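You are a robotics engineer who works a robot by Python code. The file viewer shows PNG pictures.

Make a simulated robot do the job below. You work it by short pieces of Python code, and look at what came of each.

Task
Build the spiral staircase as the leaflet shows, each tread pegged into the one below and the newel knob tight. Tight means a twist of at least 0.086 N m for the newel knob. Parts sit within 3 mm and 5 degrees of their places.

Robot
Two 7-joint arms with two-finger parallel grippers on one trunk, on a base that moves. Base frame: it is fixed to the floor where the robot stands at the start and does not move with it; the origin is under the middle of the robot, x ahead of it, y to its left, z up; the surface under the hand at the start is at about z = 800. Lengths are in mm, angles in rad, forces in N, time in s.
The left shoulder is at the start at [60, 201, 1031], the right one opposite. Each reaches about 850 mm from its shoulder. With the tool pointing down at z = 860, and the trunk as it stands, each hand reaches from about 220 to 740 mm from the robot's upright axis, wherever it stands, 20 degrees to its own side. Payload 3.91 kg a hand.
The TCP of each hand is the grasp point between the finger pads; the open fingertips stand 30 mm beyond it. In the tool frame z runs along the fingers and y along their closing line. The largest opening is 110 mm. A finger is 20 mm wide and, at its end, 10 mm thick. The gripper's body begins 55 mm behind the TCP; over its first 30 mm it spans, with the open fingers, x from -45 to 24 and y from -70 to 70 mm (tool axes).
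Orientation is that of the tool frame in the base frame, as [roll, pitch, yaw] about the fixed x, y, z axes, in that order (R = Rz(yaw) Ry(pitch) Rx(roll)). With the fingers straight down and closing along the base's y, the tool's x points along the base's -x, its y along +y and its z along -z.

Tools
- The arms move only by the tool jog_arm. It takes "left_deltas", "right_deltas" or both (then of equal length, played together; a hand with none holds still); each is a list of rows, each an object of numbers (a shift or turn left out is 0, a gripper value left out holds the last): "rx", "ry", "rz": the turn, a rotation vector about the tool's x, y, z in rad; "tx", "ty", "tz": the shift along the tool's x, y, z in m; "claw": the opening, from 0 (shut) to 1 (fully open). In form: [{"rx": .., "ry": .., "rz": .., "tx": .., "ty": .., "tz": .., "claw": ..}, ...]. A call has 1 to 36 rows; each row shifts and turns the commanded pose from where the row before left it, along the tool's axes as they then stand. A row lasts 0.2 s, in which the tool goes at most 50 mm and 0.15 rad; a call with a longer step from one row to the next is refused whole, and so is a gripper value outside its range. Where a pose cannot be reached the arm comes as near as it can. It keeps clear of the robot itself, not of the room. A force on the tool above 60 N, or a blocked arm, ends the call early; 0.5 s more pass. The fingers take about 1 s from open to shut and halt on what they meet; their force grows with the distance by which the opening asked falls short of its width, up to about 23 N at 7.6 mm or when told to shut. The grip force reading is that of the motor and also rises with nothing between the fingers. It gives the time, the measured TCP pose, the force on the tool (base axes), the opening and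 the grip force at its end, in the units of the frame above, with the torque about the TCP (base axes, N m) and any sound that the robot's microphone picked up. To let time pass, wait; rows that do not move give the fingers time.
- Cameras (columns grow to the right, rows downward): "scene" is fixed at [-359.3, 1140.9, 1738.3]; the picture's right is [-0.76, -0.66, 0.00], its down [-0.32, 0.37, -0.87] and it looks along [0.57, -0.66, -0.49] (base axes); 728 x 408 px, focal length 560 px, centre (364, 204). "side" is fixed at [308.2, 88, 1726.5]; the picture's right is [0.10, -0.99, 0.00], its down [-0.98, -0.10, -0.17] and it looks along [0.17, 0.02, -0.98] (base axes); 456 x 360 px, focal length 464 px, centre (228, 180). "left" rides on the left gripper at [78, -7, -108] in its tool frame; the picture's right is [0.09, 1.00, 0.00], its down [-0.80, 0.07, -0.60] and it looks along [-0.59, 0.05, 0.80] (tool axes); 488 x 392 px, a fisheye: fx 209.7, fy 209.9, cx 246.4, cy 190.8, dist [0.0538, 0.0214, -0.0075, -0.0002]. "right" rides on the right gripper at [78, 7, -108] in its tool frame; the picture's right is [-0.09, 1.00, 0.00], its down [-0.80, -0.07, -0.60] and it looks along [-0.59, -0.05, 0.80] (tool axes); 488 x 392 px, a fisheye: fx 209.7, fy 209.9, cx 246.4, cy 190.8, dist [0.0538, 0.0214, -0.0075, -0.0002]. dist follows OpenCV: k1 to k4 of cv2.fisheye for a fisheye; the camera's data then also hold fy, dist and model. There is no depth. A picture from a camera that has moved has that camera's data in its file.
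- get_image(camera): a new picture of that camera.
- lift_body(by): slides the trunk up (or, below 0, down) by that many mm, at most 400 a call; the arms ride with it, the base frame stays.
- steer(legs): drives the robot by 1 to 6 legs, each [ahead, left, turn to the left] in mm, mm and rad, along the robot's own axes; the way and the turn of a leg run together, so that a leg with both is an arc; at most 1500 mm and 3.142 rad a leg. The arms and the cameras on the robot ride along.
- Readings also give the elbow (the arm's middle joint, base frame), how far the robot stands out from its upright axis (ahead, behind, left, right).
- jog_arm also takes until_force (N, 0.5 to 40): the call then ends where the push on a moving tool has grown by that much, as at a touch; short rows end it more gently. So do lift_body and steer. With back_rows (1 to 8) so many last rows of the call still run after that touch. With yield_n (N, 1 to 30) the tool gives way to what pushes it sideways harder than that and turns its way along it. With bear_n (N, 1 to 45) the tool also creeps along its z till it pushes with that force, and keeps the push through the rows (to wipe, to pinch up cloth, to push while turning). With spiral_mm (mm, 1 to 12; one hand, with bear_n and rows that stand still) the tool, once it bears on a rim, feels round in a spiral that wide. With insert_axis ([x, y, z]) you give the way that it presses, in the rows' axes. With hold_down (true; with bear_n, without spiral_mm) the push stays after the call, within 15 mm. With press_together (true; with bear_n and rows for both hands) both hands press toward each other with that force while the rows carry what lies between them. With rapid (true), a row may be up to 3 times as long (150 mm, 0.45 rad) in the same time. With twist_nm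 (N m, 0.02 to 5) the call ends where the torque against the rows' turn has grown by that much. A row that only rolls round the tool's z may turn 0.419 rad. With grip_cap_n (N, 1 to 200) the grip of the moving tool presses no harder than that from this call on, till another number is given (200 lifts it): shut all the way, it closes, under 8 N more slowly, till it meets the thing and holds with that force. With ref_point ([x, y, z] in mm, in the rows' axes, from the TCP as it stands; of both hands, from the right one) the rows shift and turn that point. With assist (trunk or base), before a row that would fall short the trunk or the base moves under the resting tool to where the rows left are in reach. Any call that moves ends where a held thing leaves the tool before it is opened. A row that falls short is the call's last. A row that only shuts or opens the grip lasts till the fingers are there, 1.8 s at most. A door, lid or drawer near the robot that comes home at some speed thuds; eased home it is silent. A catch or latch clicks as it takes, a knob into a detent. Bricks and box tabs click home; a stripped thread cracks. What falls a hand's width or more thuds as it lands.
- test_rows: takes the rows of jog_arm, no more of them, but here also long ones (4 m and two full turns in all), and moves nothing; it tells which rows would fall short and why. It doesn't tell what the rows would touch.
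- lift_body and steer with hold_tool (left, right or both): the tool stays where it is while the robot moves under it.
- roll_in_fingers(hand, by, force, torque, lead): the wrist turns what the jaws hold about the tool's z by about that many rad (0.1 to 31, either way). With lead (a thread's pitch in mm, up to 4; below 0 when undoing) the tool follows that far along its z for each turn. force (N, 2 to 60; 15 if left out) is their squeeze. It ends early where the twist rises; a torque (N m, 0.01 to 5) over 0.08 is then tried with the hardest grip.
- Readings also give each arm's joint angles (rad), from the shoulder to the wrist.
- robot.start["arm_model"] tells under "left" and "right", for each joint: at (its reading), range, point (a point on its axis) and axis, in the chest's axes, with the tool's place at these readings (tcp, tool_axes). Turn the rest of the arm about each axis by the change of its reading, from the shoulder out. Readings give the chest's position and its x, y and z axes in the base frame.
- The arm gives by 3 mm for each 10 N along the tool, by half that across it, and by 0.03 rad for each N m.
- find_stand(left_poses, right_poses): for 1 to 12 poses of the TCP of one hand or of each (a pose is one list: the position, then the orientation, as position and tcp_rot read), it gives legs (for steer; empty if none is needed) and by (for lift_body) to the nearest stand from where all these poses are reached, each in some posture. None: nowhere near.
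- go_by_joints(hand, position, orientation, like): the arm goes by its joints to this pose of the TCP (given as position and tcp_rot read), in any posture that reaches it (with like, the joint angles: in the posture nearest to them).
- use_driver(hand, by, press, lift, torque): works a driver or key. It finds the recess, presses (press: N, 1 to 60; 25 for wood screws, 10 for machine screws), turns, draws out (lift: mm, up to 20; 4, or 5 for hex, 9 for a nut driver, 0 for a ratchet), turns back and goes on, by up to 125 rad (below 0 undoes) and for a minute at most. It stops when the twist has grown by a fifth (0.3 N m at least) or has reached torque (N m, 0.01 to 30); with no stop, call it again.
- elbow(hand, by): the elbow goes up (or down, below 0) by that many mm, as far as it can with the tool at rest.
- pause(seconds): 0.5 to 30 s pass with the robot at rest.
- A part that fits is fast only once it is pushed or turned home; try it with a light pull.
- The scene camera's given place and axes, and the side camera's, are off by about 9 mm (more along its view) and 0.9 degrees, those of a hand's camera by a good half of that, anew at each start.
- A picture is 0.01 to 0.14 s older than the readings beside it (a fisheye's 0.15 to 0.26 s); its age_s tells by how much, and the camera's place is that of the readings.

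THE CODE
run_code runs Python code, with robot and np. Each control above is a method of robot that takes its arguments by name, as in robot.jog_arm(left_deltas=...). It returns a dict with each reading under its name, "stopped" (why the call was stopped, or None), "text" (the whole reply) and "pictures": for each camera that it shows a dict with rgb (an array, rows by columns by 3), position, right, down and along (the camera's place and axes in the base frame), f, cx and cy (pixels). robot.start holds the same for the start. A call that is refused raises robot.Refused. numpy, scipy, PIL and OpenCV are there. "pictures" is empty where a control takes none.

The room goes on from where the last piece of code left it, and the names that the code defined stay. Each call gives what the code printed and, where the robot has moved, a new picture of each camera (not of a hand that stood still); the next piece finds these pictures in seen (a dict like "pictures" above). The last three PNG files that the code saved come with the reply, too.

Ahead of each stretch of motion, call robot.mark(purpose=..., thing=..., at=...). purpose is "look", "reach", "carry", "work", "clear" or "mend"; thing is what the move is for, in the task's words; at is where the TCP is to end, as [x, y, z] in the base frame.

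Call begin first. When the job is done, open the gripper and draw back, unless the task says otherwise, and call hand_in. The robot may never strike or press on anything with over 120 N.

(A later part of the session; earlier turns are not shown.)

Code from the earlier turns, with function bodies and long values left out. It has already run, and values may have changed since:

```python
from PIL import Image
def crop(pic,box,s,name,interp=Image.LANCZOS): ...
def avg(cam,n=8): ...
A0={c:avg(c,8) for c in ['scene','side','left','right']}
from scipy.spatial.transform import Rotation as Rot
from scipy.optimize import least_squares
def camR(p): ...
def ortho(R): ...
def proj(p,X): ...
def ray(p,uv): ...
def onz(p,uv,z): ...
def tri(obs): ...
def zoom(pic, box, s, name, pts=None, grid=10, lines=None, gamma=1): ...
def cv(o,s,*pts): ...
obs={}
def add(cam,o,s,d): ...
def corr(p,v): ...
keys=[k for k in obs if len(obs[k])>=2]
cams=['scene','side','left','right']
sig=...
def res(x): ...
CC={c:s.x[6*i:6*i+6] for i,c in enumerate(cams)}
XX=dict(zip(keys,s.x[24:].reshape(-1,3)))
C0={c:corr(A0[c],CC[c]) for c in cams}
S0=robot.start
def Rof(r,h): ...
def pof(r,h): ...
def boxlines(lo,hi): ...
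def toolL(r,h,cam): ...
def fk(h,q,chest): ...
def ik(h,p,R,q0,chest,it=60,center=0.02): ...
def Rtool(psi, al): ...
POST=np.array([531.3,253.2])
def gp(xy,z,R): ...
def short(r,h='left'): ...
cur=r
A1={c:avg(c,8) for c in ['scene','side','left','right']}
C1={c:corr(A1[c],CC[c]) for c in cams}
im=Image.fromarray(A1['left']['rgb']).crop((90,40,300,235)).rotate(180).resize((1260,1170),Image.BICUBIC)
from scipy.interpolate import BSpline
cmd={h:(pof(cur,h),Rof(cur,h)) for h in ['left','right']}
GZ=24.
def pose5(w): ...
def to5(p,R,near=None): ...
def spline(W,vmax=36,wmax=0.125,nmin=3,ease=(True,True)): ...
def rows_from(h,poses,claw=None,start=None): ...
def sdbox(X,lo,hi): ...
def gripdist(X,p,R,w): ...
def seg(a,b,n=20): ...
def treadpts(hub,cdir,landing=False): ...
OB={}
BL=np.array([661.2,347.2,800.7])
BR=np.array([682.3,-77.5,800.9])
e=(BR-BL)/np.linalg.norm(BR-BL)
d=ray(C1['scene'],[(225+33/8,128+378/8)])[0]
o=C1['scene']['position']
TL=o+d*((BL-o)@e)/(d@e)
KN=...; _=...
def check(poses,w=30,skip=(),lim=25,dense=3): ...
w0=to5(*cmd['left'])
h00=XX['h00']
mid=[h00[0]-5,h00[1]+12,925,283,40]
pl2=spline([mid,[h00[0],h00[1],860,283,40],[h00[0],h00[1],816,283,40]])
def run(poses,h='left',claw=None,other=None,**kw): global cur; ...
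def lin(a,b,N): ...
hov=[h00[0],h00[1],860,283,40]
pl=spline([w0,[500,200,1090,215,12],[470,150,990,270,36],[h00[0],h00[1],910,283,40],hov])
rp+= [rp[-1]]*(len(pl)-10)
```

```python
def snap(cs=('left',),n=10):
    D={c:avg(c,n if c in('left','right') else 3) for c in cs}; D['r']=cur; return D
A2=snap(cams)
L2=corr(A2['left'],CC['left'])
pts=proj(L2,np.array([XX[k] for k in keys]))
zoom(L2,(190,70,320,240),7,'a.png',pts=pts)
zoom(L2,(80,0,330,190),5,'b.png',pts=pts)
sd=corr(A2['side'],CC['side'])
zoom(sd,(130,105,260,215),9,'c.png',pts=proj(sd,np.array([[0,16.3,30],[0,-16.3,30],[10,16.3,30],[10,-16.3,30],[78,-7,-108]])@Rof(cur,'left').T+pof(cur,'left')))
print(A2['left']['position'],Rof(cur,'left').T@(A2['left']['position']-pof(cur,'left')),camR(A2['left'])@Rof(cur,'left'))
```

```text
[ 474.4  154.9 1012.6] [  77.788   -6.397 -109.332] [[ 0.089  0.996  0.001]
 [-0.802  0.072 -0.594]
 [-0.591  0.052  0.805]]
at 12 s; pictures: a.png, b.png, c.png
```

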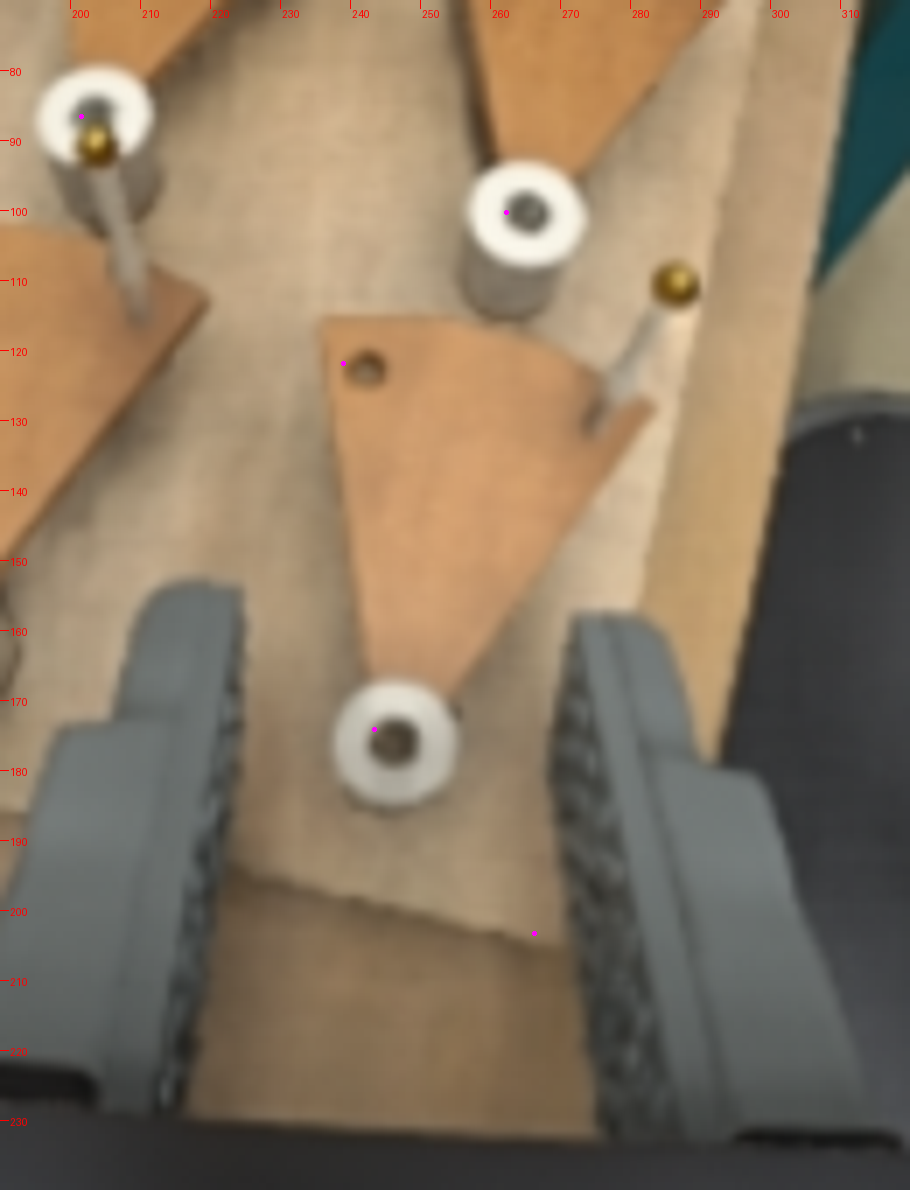

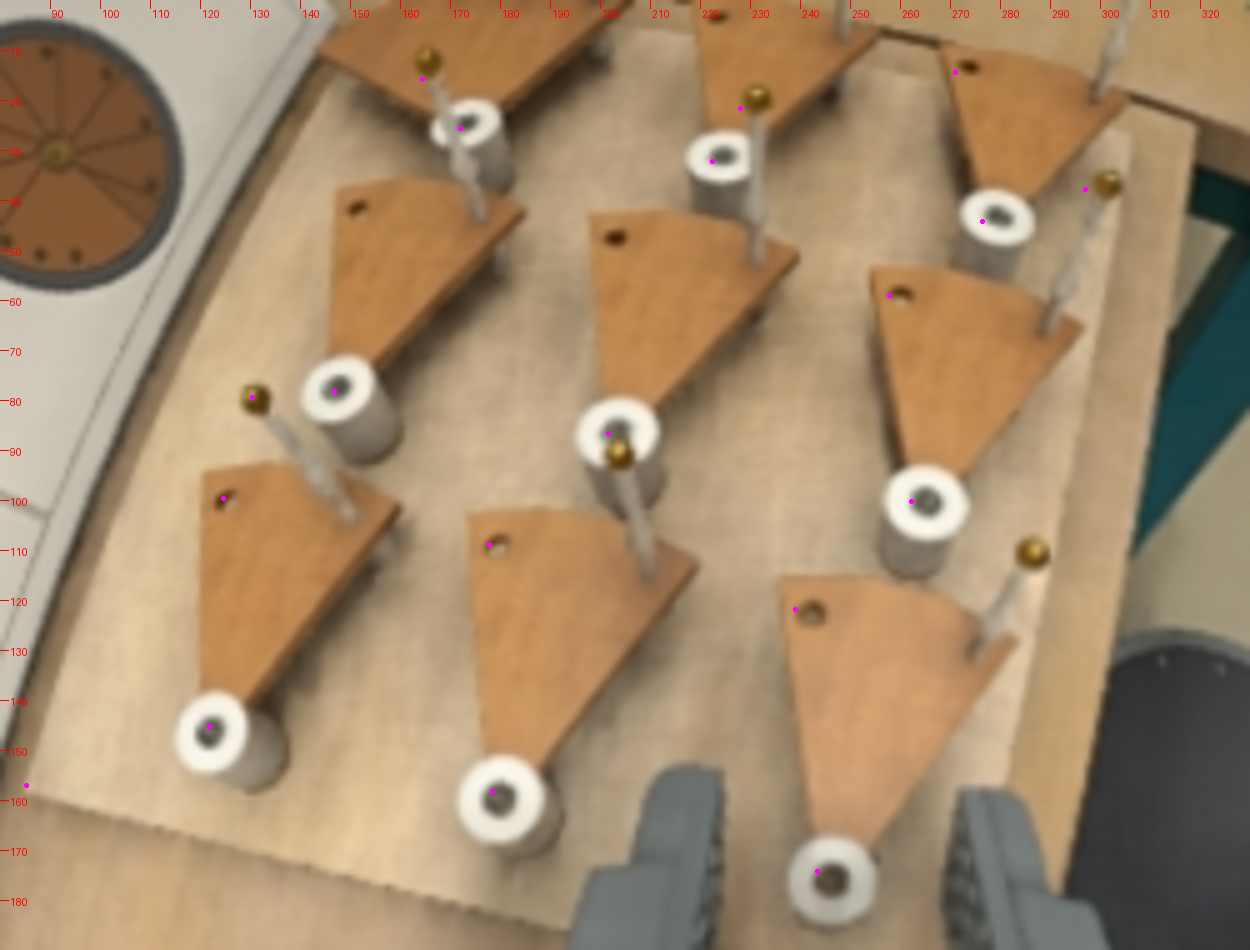

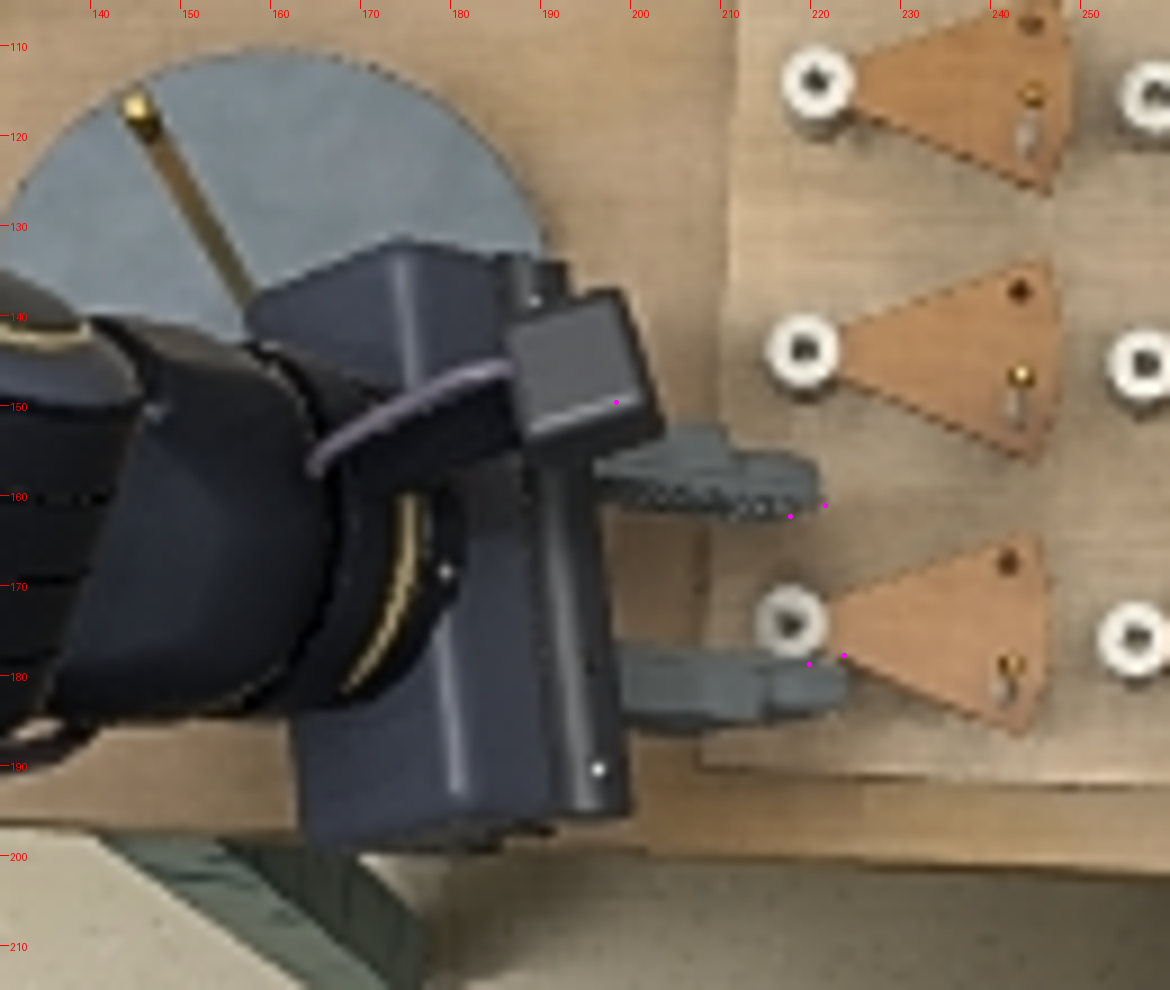

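```python
from scipy.ndimage import map_coordinates, gaussian_filter
def samp(img,uv): return map_coordinates(img,[uv[...,1]-.5,uv[...,0]-.5],order=3,mode='nearest')
def chan(p,kind):
    a=p['rgb'].astype(float)
    return {'g':a.mean(2),'b':a[...,2],'rb':a[...,0]-a[...,2],'r':a[...,0]}[kind]
def circ(p,c,rad,kind='b',sign=-1,win=1.5,arc=(0,360),it=4,fixr=False,n=48,N=None):
    # horizontal circle at height c[2]; sign: intensity change going outward
    img=chan(p,kind); c=np.array(c,float); an=np.radians(np.linspace(arc[0],arc[1],n,endpoint=False)); E=np.c_[np.cos(an),np.sin(an),0*an]
    for k in range(it):
        rr=rad+np.linspace(-win,win,41)
        X=c+E[:,None,:]*rr[None,:,None]; uv=proj(p,X.reshape(-1,3)).reshape(len(an),-1,2)
        G=np.gradient(samp(img,uv),axis=1)*sign
        j=G.argmax(1); g=G.max(1)
        Wt=np.clip(G-0.6*g[:,None],0,None); re=(Wt*rr).sum(1)/np.maximum(Wt.sum(1),1e-9)
        ok=(j>0)&(j<40)&(g>0.3*np.median(g))
        w=np.minimum(g/np.median(g),1)[ok]
        f=lambda x:w*(re[ok]-(rad if fixr else x[2])-E[ok,:2]@x[:2])
        s=least_squares(f,[0,0,rad],loss='cauchy',f_scale=.15)
        c[:2]+=s.x[:2]
        if not fixr: rad=s.x[2]
    return c,rad,float(np.median(np.abs(s.fun))),int(ok.sum())
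for nm,r_,p in [('A0',S0,A0['left']),('A2',cur,A2['left'])]:
    R=Rof(r_,'left');print(nm,R.T@(p['position']-pof(r_,'left')),(camR(p)@R).round(4).tolist())
R=cmd['left'][1];print('cmd',R.T@(A2['left']['position']-cmd['left'][0]),(camR(A2['left'])@R).round(4).tolist())
for k in range(3):
    r=robot.get_image(camera='left'); print(r.get('left_position'),r.get('left_tcp_rot'),r['pictures']['left']['position'],r['pictures']['left']['along'],r.get('left_joint angles'))
print(cur['left_position'],cur['left_tcp_rot'])
for k,uv in {'h00':(246.3,176.1),'h01':(265.3,100.3),'h10':(179.8,159.8),'h20':(122.2,146.4),'h21':(147.7,77.5),'h02':(279.7,43.2)}.items():
    c=onz(L2,uv,822.2)[0]; a=circ(L2,c,8); b=circ(L2,c,3.1,sign=1,win=1.2); print(k,XX[k],a,b)
c=onz(L2,(242.3,122.5),822.2)[0];print(circ(L2,c,2.4,'r',1,1.2))
print(onz(L2,[(235.6,115.2),(283.7,128),(242.3,166),(256.5,167),(258,116.3),(274.8,131)],822.2)-circ(L2,onz(L2,(246.3,176.1),822.2)[0],8)[0])
```

```text
A0 [  80.021   -6.825 -108.429] [[0.0865, 0.9963, -0.0008], [-0.8001, 0.069, -0.5959], [-0.5936, 0.0521, 0.803]]
A2 [  77.788   -6.397 -109.332] [[0.0886, 0.9961, 0.0008], [-0.8015, 0.0718, -0.5937], [-0.5914, 0.052, 0.8046]]
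cmd [  78.031   -7.005 -109.729] [[0.0855, 0.9963, -0.0029], [-0.7987, 0.0668, -0.5981], [-0.5957, 0.0535, 0.8014]]
None None [ 474.4  154.9 1012.6] [-0.039 -0.069 -0.997] None
None None [ 474.4  154.9 1012.6] [-0.039 -0.069 -0.997] None
None None [ 474.4  154.9 1012.6] [-0.039 -0.069 -0.997] None
[470.2, 143.7, 878.8] [3.14, -0.693, -1.348]
h00 [473.465 127.811 822.26 ] (array([470.373, 128.685, 822.2  ]), np.float64(8.01619837923576), 0.0673308103184935, 48) (array([470.482, 128.755, 822.2  ]), np.float64(3.2372935148505277), 0.04469562227381618, 48)
h01 [476.987  51.323 822.234] (array([474.216,  50.471, 822.2  ]), np.float64(8.302960042993492), 0.09323014027570109, 48) (array([474.143,  50.395, 822.2  ]), np.float64(3.1955915111637556), 0.06507306007590893, 48)
h10 [535.847 130.834 822.239] (array([533.859, 131.691, 822.2  ]), np.float64(8.199660125640737), 0.05345443152612141, 48) (array([534.034, 131.887, 822.2  ]), np.float64(3.234232303865359), 0.06622811833646006, 48)
h20 [598.066 133.872 822.265] (array([597.274, 134.916, 822.2  ]), np.float64(8.191169643239741), 0.06401238012004175, 48) (array([597.5  , 135.003, 822.2  ]), np.float64(3.226813902663917), 0.045222071452357675, 48)
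h21 [601.753  57.631 822.213] (array([601.1  ,  56.858, 822.2  ]), np.float64(8.228389916472034), 0.059054841248828996, 48) (array([601.503,  56.95 , 822.2  ]), np.float64(3.2262460971986595), 0.07316289505149204, 48)
h02 [481.112 -25.087 822.178] (array([478.013, -27.841, 822.2  ]), np.float64(8.398615855913748), 0.057680310387446795, 48) (array([477.736, -27.975, 822.2  ]), np.float64(3.09523201459048), 0.06152018822853991, 48)
(array([488.775,  80.795, 822.2  ]), np.float64(2.803655203845125), 0.0892251345488409, 48)
[[ 26.849 -53.652   0.   ]
 [-21.004 -55.687   0.   ]
 [  6.335  -7.82    0.   ]
 [ -6.405 -10.786   0.   ]
 [  6.003 -59.221   0.   ]
 [-13.489 -49.807   0.   ]]
at 12 s; pictures: none, as the robot has not moved
```

```python
views={}  # name -> (cam, raw pic)
for nm,A in [('0',A0),('1',A1),('2',A2)]:
    for c in ['left','right']: views[c+nm]=(c,A[c])
views['side']=('side',A0['side']);views['scene']=('scene',A0['scene'])
O=[] # (view,key,uv,sigma)
for k in keys:
    if k=='T0': continue
    for c,uv in obs[k].items():
        if k[0]!='h' or c=='scene': O.append((c if c in('side','scene') else c+'0',k,uv,.35))
hk=[k for k in keys if k[0]=='h']
for v,(c,p) in views.items():
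    if c=='scene' or v=='right2': continue
    q=corr(p,CC[c]); line=[]
    for k in hk:
        if v in('left0',) and k=='h21' or v=='right0' and k in('h10','h20'): continue
        c0=XX[k].copy()
        if v=='left2': c0[:2]+=np.array([-3+(c0[0]-475)/50,1+(c0[1]-128)/45])
        a=circ(q,c0,8.2,win=3,it=5)
        line.append((k,(a[0]-XX[k])[:2].round(1).tolist(),round(float(a[1]),1),round(a[2],2)))
        if a[2]<.35 and abs(a[1]-8.2)<.8: O.append((v,k,proj(q,a[0])[0],.15))
    print(v,line)
zoom(A0['left'],(140,135,360,240),6,'a.png',gamma=.6)
zoom(A2['left'],(200,145,300,190),12,'b.png',gamma=.8,grid=5)
```

```text
left0 [('h20', [0.2, -0.1], 8.2, 0.23), ('h22', [0.7, 0.5], 8.8, 0.2), ('h10', [-0.0, -0.0], 8.1, 0.08), ('h11', [0.7, 0.0], 8.4, 0.11), ('h12', [0.4, -0.0], 8.2, 0.13), ('h00', [0.1, 0.2], 8.2, 0.12), ('h01', [0.6, -0.1], 7.9, 0.14), ('h02', [-0.1, 0.0], 8.2, 0.17)]
right0 [('h21', [-0.5, -0.1], 8.7, 0.16), ('h22', [-0.0, -0.2], 8.9, 0.1), ('h11', [-0.4, -0.0], 8.2, 0.16), ('h12', [0.0, 0.0], 8.6, 0.14), ('h00', [-0.1, 0.4], 8.5, 0.21), ('h01', [0.3, 0.1], 8.5, 0.08), ('h02', [-0.2, -0.2], 8.5, 0.15)]
left1 [('h20', [1.4, -1.2], 8.2, 0.11), ('h21', [1.8, -2.0], 8.0, 0.12), ('h22', [2.1, -1.9], 8.3, 0.14), ('h10', [0.8, -1.1], 7.9, 0.19), ('h11', [1.3, -1.7], 8.1, 0.15), ('h12', [1.0, -1.9], 8.3, 0.21), ('h00', [0.9, -1.2], 8.0, 0.08), ('h01', [1.3, -1.7], 8.0, 0.11), ('h02', [1.1, -1.9], 8.1, 0.09)]
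right1 [('h20', [0.2, -1.3], 8.6, 0.19), ('h21', [-0.0, -1.6], 8.3, 0.09), ('h22', [-0.6, -1.5], 8.6, 0.13), ('h10', [0.1, -1.5], 8.6, 0.18), ('h11', [-0.0, -1.5], 8.4, 0.06), ('h12', [-0.3, -1.4], 8.4, 0.1), ('h00', [-0.2, -0.9], 8.5, 0.16), ('h01', [0.2, -1.1], 8.3, 0.1), ('h02', [-0.3, -1.2], 8.2, 0.08)]
left2 [('h20', [-0.8, 1.1], 8.2, 0.06), ('h21', [-0.7, -0.8], 8.2, 0.06), ('h22', [-0.5, -1.9], 8.4, 0.09), ('h10', [-2.0, 0.9], 8.2, 0.05), ('h11', [-1.8, -0.7], 8.3, 0.04), ('h12', [-1.8, -2.4], 8.2, 0.1), ('h00', [-3.1, 0.9], 8.0, 0.07), ('h01', [-2.8, -0.8], 8.3, 0.09), ('h02', [-3.1, -2.8], 8.4, 0.06)]
side [('h20', [-0.2, -0.0], 7.9, 0.15), ('h21', [0.1, -0.3], 7.9, 0.13), ('h22', [-0.1, 0.0], 8.0, 0.11), ('h10', [-0.5, -0.0], 7.6, 0.09), ('h11', [-0.1, 0.0], 7.8, 0.12), ('h12', [-0.3, -0.2], 8.0, 0.11), ('h00', [-0.3, -0.2], 7.9, 0.1), ('h01', [-0.1, 0.0], 8.0, 0.08), ('h02', [-0.5, -0.4], 7.8, 0.16)]
at 12 s; pictures: a.png, b.png
```

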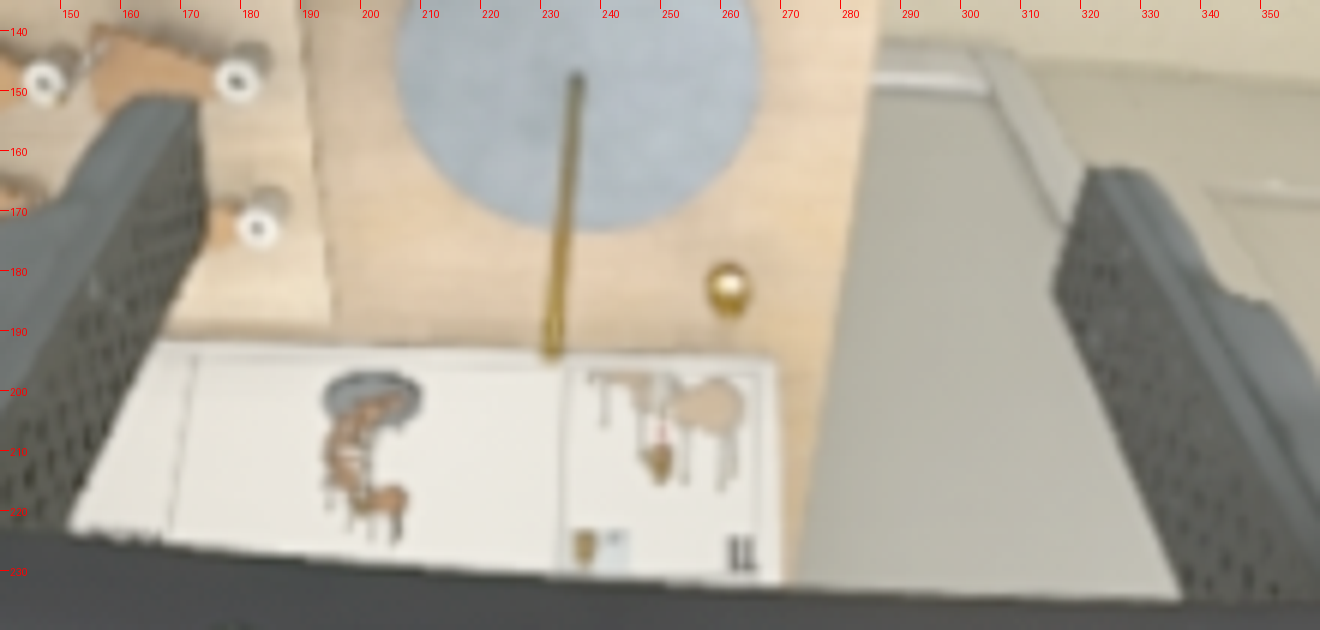

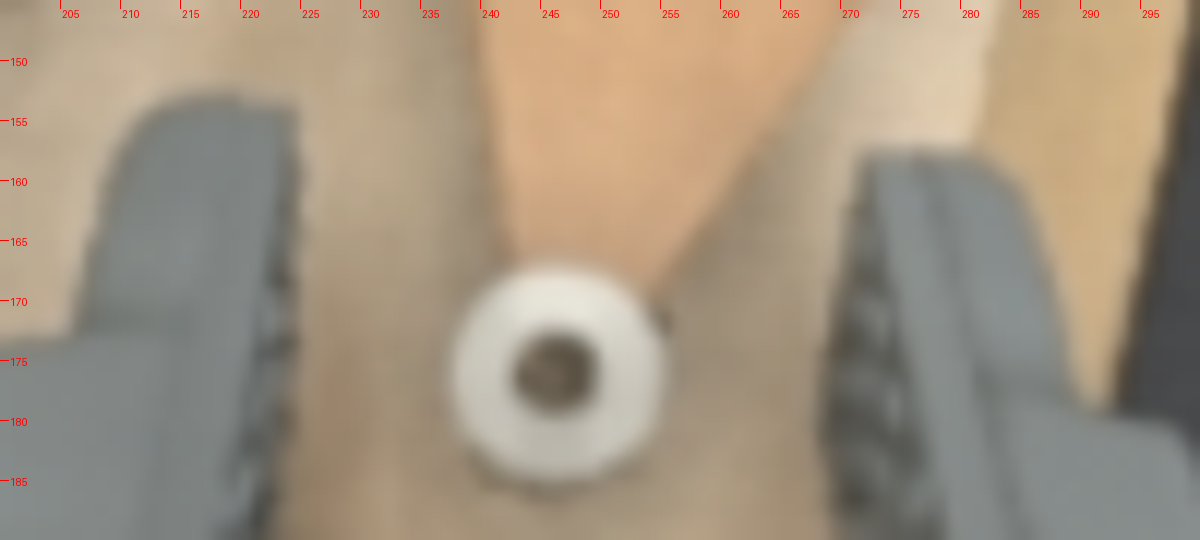

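```python
MR=ortho(np.array([[0.0872,0.9962,0],[-0.8010,0.0701,-0.5946],[-0.5923,0.0518,0.8041]])); MP=np.array([78.4,-6.9,-108.4])
def toolcam(v):
    p={k:A0['left'][k] for k in ['f','fy','cx','cy','dist','model']}; p['position']=MP; p['right'],p['down'],p['along']=MR; return corr(p,v)
FO=[((10,-54.95,30),(172.8,151.0)),((-10,-54.95,30),(174.7,173)),((10,54.95,30),(321,162.7)),((-10,54.95,30),(315.3,183)),((10,-16.3,30),(224.8,153.8)),((10,16.3,30),(271.7,157.3)),((-10,16.3,30),(268,177.5))]
print((proj(toolcam(CC['left']),[f[0] for f in FO])-[f[1] for f in FO]).round(1))
for k,uv in {'o00':(242.3,122.5),'o10':(179.4,108.8),'o20':(124.8,99.8),'o01':(260,58.7),'o11':(203,47.4),'o21':(151.6,41.4),'b01':(301.5,36.8),'b20':(131,79.6),'b11':(231.5,19.6),'b21':(165.6,11.8)}.items():
    if k in keys: O.append(('left2',k,np.array(uv),.3))
def r1(x,y): return np.array([300-x/6,235-y/6])
O+=[('left1','pb',r1(360,833),.35),('left1','pt',r1(378,707),.35),('left1','bh',r1(304,963),.2)]
zoom(A1['side'],(120,105,200,180),10,'a.png')
O+=[('side','bh',proj(C0['side'],circ(C1['side'],XX['bh'],2.2,'r',1,2)[0])[0],.25)]
def bundle(O,views,vs=(.4,.001)):
    ks=sorted({o[1] for o in O}); vn=[v for v in views if views[v][0] in('left','right') and any(o[0]==v for o in O)]
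    byv={v:[o for o in O if o[0]==v] for v in views if any(o[0]==v for o in O)}
    idx={v:[ks.index(o[1]) for o in byv[v]] for v in byv}; UV={v:np.array([o[2] for o in byv[v]]) for v in byv}; SG={v:np.array([o[3] for o in byv[v]])[:,None] for v in byv}
    hi=[i for i,k in enumerate(ks) if k[0]=='h' and len(k)==3]
    def res(x,rep=False):
        X=x[24+6*len(vn):-2].reshape(-1,3); r=[]
        for i,c in enumerate(cams): r.append(x[6*i:6*i+6]/np.array(sig[c]))
        for v in byv:
            c,p=views[v]; i=cams.index(c); vv=x[6*i:6*i+6].copy()
            if v in vn:
                j=24+6*vn.index(v); vv+=x[j:j+6]; r.append(x[j:j+6]/np.repeat(vs,3))
            e=proj(corr(p,vv),X[idx[v]])-UV[v]; r.append((e/SG[v]).ravel())
            if rep: print(v,'rms',np.sqrt((e**2).mean()).round(2),x[j:j+6].round(4) if v in vn else '')
        r.append((X[hi,2]-X[hi,2].mean())/.2)
        r.append((X[ks.index('pb'),:2]-X[ks.index('pt'),:2])/.3); r.append([(X[ks.index('pb'),2]-X[ks.index('bh'),2])/.5])
        F=np.array([f[0] for f in FO],float); F[:,0]*=1+x[-2]/10; F[:,2]+=x[-1]
        e=proj(toolcam(x[12:18]),F)-[f[1] for f in FO]; r.append(e.ravel()/.5); r.append(x[-2:]/[1,.7])
        if rep: print('fing',e.round(1).tolist(),x[-2:])
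        return np.concatenate(r)
    s=least_squares(res,np.r_[np.concatenate([CC[c] for c in cams]),np.zeros(6*len(vn)),np.array([XX[k] for k in ks]).ravel(),0,0],loss='soft_l1',x_scale='jac')
    res(s.x,True)
    return {c:s.x[6*i:6*i+6] for i,c in enumerate(cams)},dict(zip(ks,s.x[24+6*len(vn):-2].reshape(-1,3)))
CC2,XX2=bundle(O,views)
print({c:v.round(4).tolist() for c,v in CC2.items()})
for k in XX2:
    if k[0] in 'hpt' or k in('bh','o00','b01'): print(k,XX2[k].round(1))
```

```text
[[ 0.5 -1.9]
 [ 1.  -0.9]
 [-2.3 -2.4]
 [-3.1 -1.1]
 [ 0.  -1.8]
 [-2.4 -1.9]
 [-2.4  0.7]]
left0 rms 0.2 [-0.008  0.339 -0.437  0.     0.001  0.   ]
right0 rms 0.17 [-0.133  0.178  0.136  0.001  0.001 -0.001]
left1 rms 0.09 [ 0.228 -1.092 -0.053 -0.002 -0.001 -0.001]
right1 rms 0.07 [ 0.175 -0.214 -0.112 -0.001 -0.001  0.   ]
left2 rms 0.05 [-0.375 -0.342  0.181  0.     0.    -0.   ]
side rms 0.13 
scene rms 0.13 
fing [[-0.0, 0.2], [0.5, -0.0], [0.4, -0.4], [-0.2, -0.3], [0.7, 0.2], [-0.7, 0.1], [-0.5, 1.5]] [-0.712  0.127]
{'scene': [0.8645, -0.2799, 11.5901, -0.0105, 0.0002, 0.0149], 'side': [-0.1084, 2.5043, 1.1153, 0.0018, 0.0031, -0.0088], 'left': [-0.383, -1.1884, 4.7636, -0.0023, 0.0019, -0.004], 'right': [2.5507, -1.7178, 2.4649, 0.0058, 0.0026, -0.0015]}
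b01 [462.5   3.9 869.3]
bh [482.7 267.2 813.7]
h00 [472.3 127.8 824. ]
h01 [475.9  52.  824.1]
h02 [479.4 -23.9 824. ]
h10 [533.9 130.5 824. ]
h11 [537.6  54.7 824. ]
h12 [541.2 -21.1 824.1]
h20 [595.7 133.5 824. ]
h21 [599.3  57.6 824. ]
h22 [603.1 -18.2 824. ]
o00 [490.2  81.2 824.8]
pb [530.2 251.7 813.8]
pt [530.3 251.8 976.4]
t00 [442.1 146.1 802.2]
t20 [655.7 155.6 800.6]
at 12 s; pictures: a.png
```

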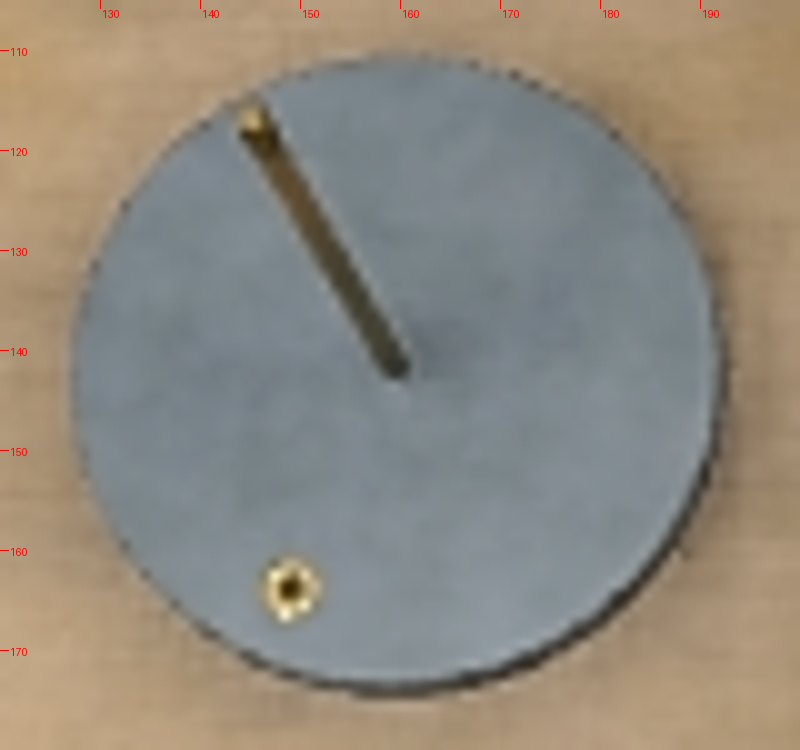

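```python
CC=CC2; XX.update(XX2); POST=XX['pb'][:2].copy()
TC=toolcam(CC['left'])
def campose(p):  # tool pose implied by the camera data
    R=ortho(camR(p)).T@MR; return np.array(p['position'])-R@MP,R
def meanpose(L,W=None):
    W=np.ones(len(L)) if W is None else np.array(W,float)
    return np.average([l[0] for l in L],0,W),Rot.from_matrix([l[1] for l in L]).mean(W).as_matrix()
def camat(pose,pic):
    p,R=pose; q=dict(TC); q['rgb']=pic['rgb']; q['position']=p+R@TC['position']; q['right'],q['down'],q['along']=camR(TC)@R.T; return q
def est(A): return meanpose([campose(A['left']),(pof(A['r'],'left'),Rof(A['r'],'left'))])
def pdiff(a,b): return (a[0]-b[0]).round(2),np.degrees(Rot.from_matrix(a[1]@b[1].T).as_rotvec()).round(2)
E=est(A2);print(pdiff(campose(A2['left']),cmd['left']),pdiff(E,cmd['left']))
L2=camat(E,A2['left'])
for k in ['h00','h01','h10','h20']:
    a=circ(L2,XX[k],8.1);b=circ(L2,XX[k],3.2,sign=1,win=1.2);print(k,(a[0]-XX[k]).round(2),a[1],b[1])
def ring(c,r,n=40): a=np.linspace(0,2*np.pi,n); return np.array(c)+np.c_[r*np.cos(a),r*np.sin(a),0*a]
Ls=[]
for k in ['h20','h21','h01']:
    c=circ(L2,XX[k],8.1)[0]
    Ls+=[proj(L2,ring(c-[0,0,d],8))[[*range(0,40)]] for d in (17,)]
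zoom(L2,(105,30,205,170),8,'a.png',lines=Ls)
zoom(L2,(105,30,205,170),8,'b.png',gamma=.7)
sc=corr(A0['scene'],CC['scene'])
Ls=[proj(sc,ring(XX[k]-[0,0,d],8)) for k in ['h20','h10','h00'] for d in (0,17)]
zoom(sc,(335,232,400,275),18,'c.png',lines=Ls)
```

```text
(array([-0.5 ,  1.64,  0.75]), array([ 0.21,  0.13, -0.2 ])) (array([-0.15,  1.25,  0.58]), array([ 0.24,  0.13, -0.24]))
h00 [-0.13 -0.19  0.  ] 7.768635256130904 3.1380532251270243
h01 [-0.23 -0.16  0.  ] 8.04578075415949 3.096739171477164
h10 [-0.15 -0.2   0.  ] 7.964933629648162 3.141971838725159
h20 [-0.21 -0.19  0.  ] 7.970616272007142 3.139588741579286
at 12 s; pictures: a.png, b.png, c.png
```

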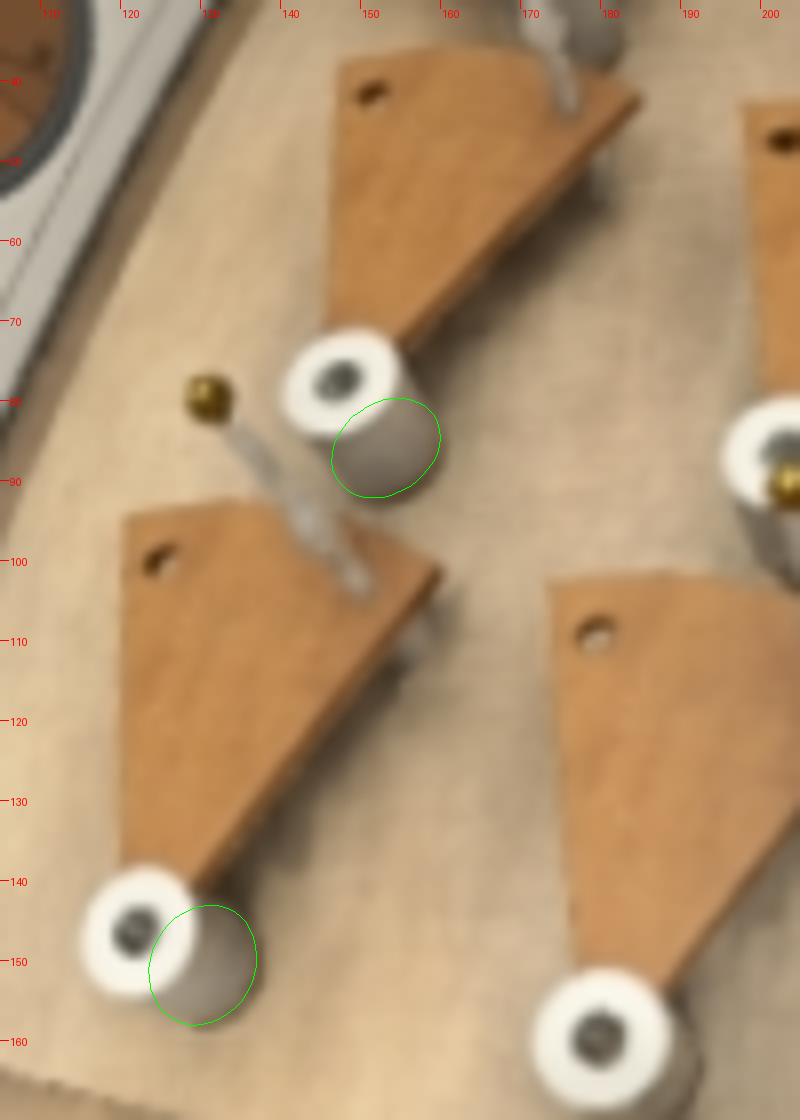

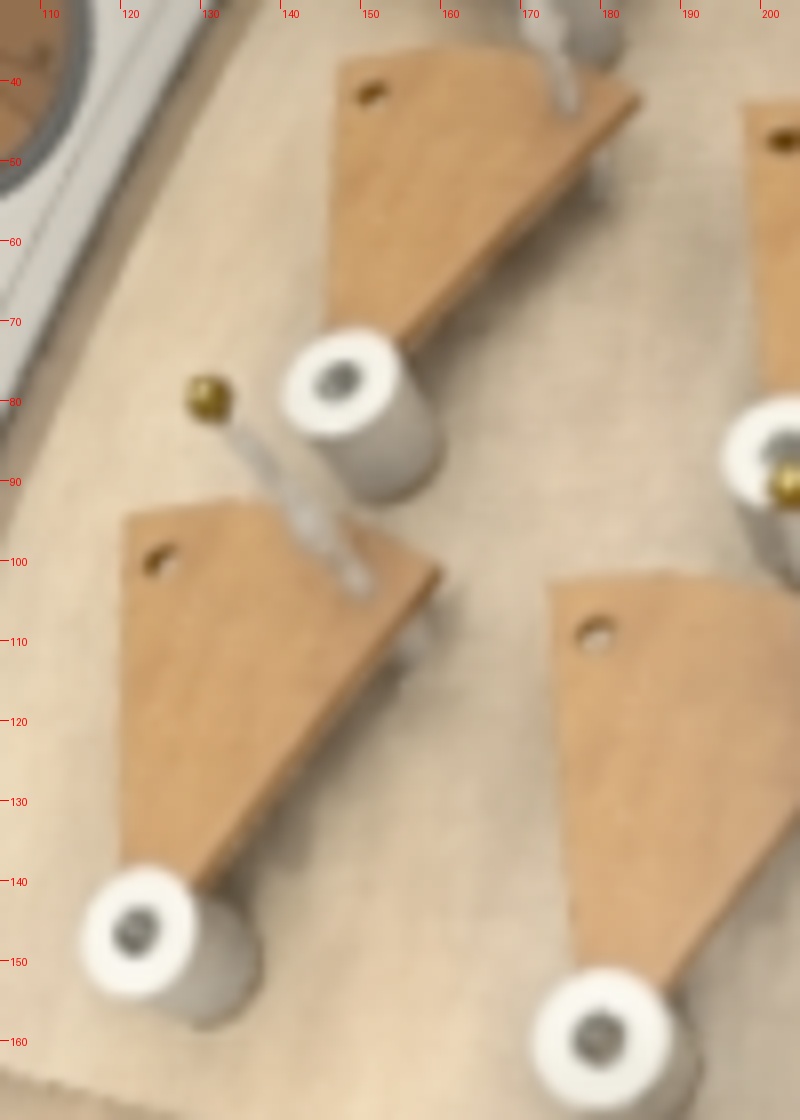

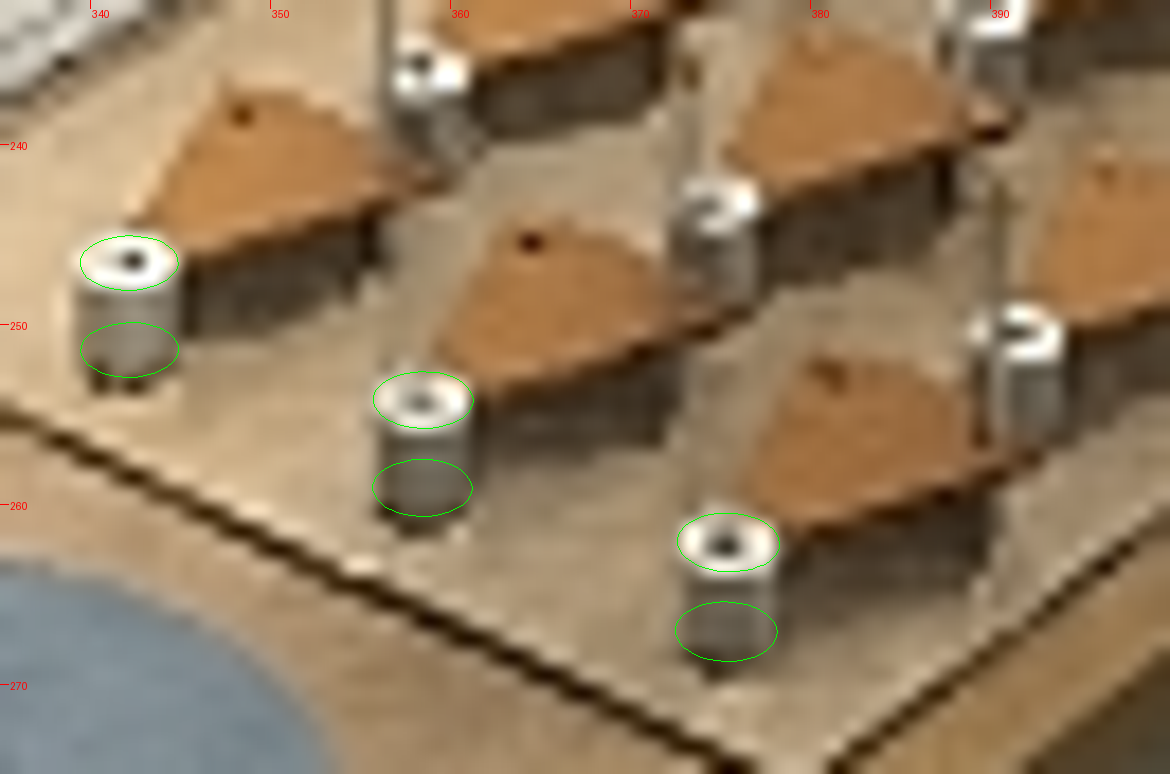

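```python
def ev(a): return np.array([np.cos(np.radians(a)),np.sin(np.radians(a)),0])
def setbias(E):
    global bias
    bias=(E[0]-cmd['left'][0],E[1]@cmd['left'][1].T)
def tocmd(P): return [(p-bias[0],bias[1].T@R) for p,R in P]
def true_now(): return cmd['left'][0]+bias[0],bias[1]@cmd['left'][1]
setbias(E)
hub=circ(L2,XX['h00'],3.15,sign=1,win=1.2)[0]
g=np.r_[hub-4.9*ev(283)-[0,0,4.9],283,40]
wa=to5(*true_now(),283)
pl=spline([wa,[g[0],g[1],845,283,40],g],vmax=14,nmin=5);print(len(pl),check(pl,26))
robot.mark(purpose='reach',thing='first tread',at=pl[-1][0].tolist())
r=run(tocmd(pl),claw=.24)
A3=snap(('left','side','scene'));E=est(A3);print(pdiff(campose(A3['left']),pl[-1]),pdiff(E,pl[-1]))
L3=camat(E,A3['left']);print(circ(L3,hub,3.15,sign=1,win=1.5))
zoom(L3,(200,80,310,200),9,'a.png')
zoom(A3['scene'],(345,225,405,280),18,'b.png',gamma=.6)
```

```text
6 {'t00': (3.9, 'tip', 3.7)}
t 13.1 left w5 [471.1  131.76 819.74 283.32  40.11] err [-0.34  0.56  1.15] [ 0.16 -0.    0.07] F [0.2, 0.4, 0.8] T [-0.03, 0.01, 0.04] w 26.7 g 0.1 q [0.47 0.74 0.15 2.2  0.98 0.32 0.46] chest 1080.2 ["left joints allow a turn about the tool's z of: [5.585, -2.793]", 'stops so far: 1']
(array([-1.1 ,  0.06,  0.06]), array([-0.13,  0.05,  0.35])) (array([-0.64, -0.31,  0.31]), array([-0.1 , -0.04,  0.33]))
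(array([472.103, 128.112, 824.049]), np.float64(3.1980376920236657), 0.07333395100821886, 48)
at 13 s; pictures: scene, left, side, a.png, b.png
```

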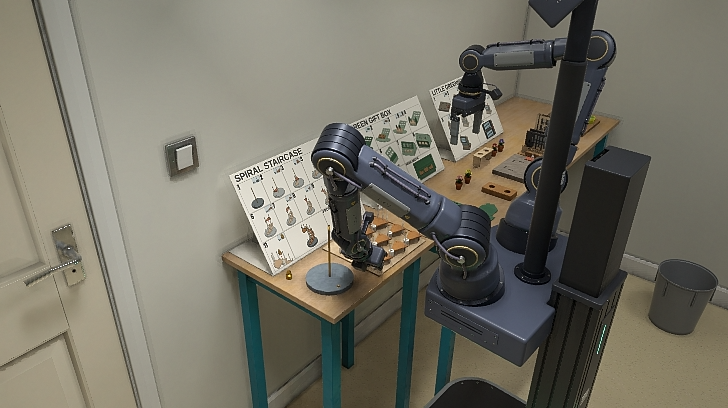

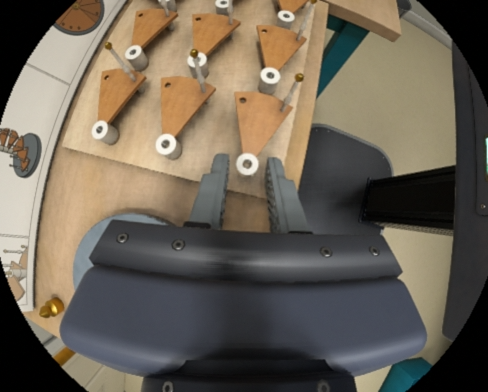

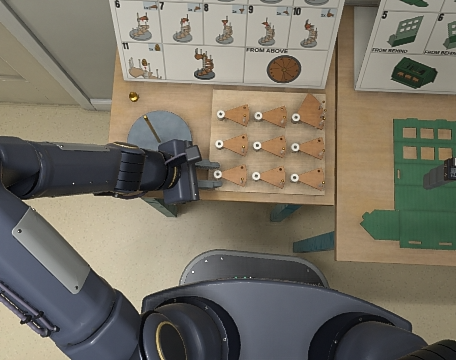

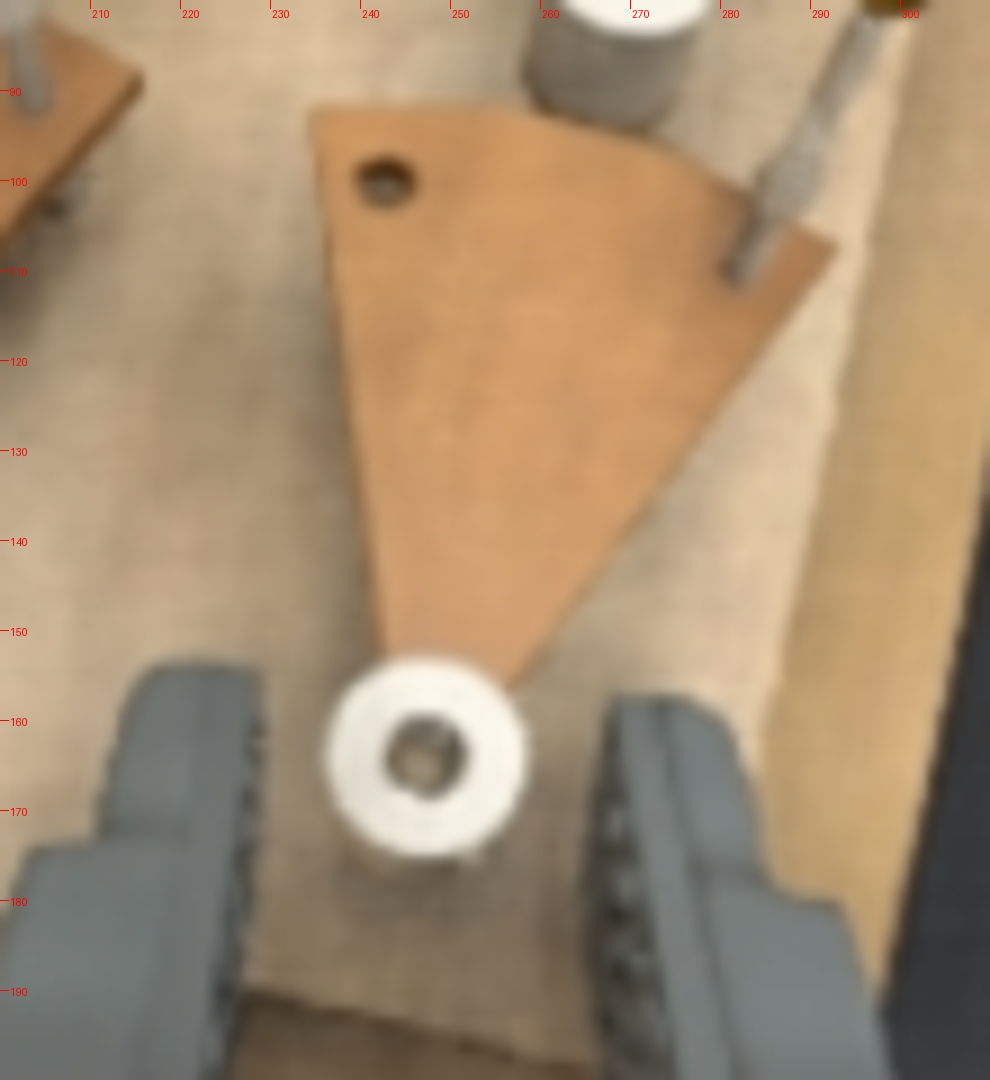

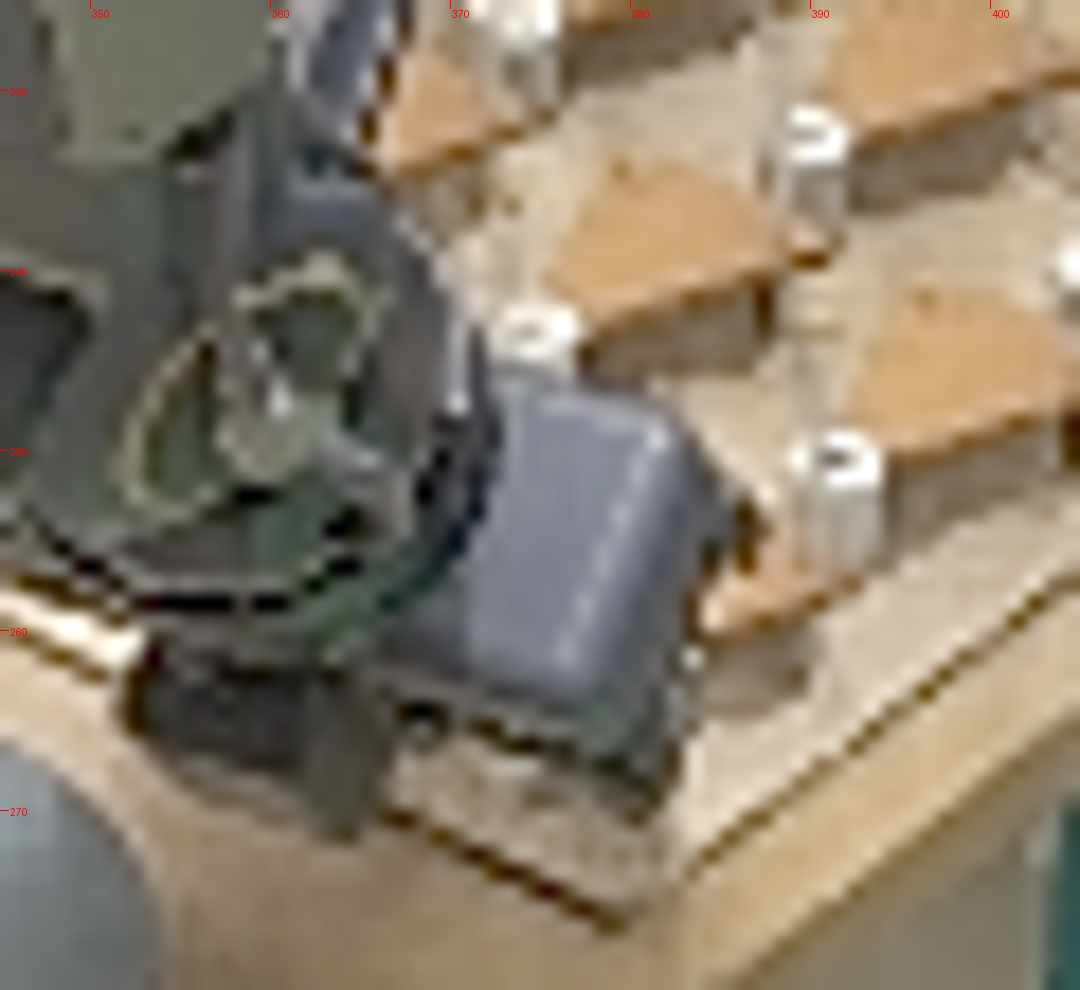

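```python
def hold(n=1,h='left',claw=None,**kw): return run([cmd[h]]*n,h,claw=claw,**kw)
r=hold(1,claw=0.0)
A4=snap();E4=est(A4);print(pdiff(E4,pl[-1]))
L4=camat(E,A4['left']);print(circ(L4,hub,3.15,sign=1,win=1.5))
for L in (L3,L4):
    a=circ(L,hub,3.15,sign=1,win=1.5)[0]; b=circ(L,onz(L,(242.7,100),824)[0],2.6,'r',1,1.5); d=b[0]-a; print(b,np.hypot(*d[:2]),np.degrees(np.arctan2(d[1],d[0])))
zoom(L4,(200,60,320,200),8,'a.png')
```

```text
t 13.9 left w5 [472.35 130.65 820.24 283.25  40.11] err [ 0.96 -0.54  1.65] [0.14 0.09 0.  ] F [0.4, 0.0, -1.7] T [-0.02, -0.01, 0.01] w 14.7 g 23.5 q [0.47 0.74 0.15 2.2  0.98 0.32 0.46] chest 1080.2 ["left joints allow a turn about the tool's z of: [5.585, -2.793]", 'stops so far: 1']
(array([ 0.28, -1.16,  0.61]), array([-0.13, -0.04,  0.21]))
(array([471.497, 127.48 , 824.049]), np.float64(3.2613350734605278), 0.05563130810380017, 48)
(array([489.345,  82.697, 824.   ]), np.float64(2.4032498438583114), 0.0366907116498043, 48) 48.57841853525717 -69.21139824257655
(array([489.275,  81.695, 824.   ]), np.float64(2.730094898338267), 0.06552235387454064, 48) 49.11587884835798 -68.77868942109947
at 14 s; pictures: scene, left, side, a.png
```

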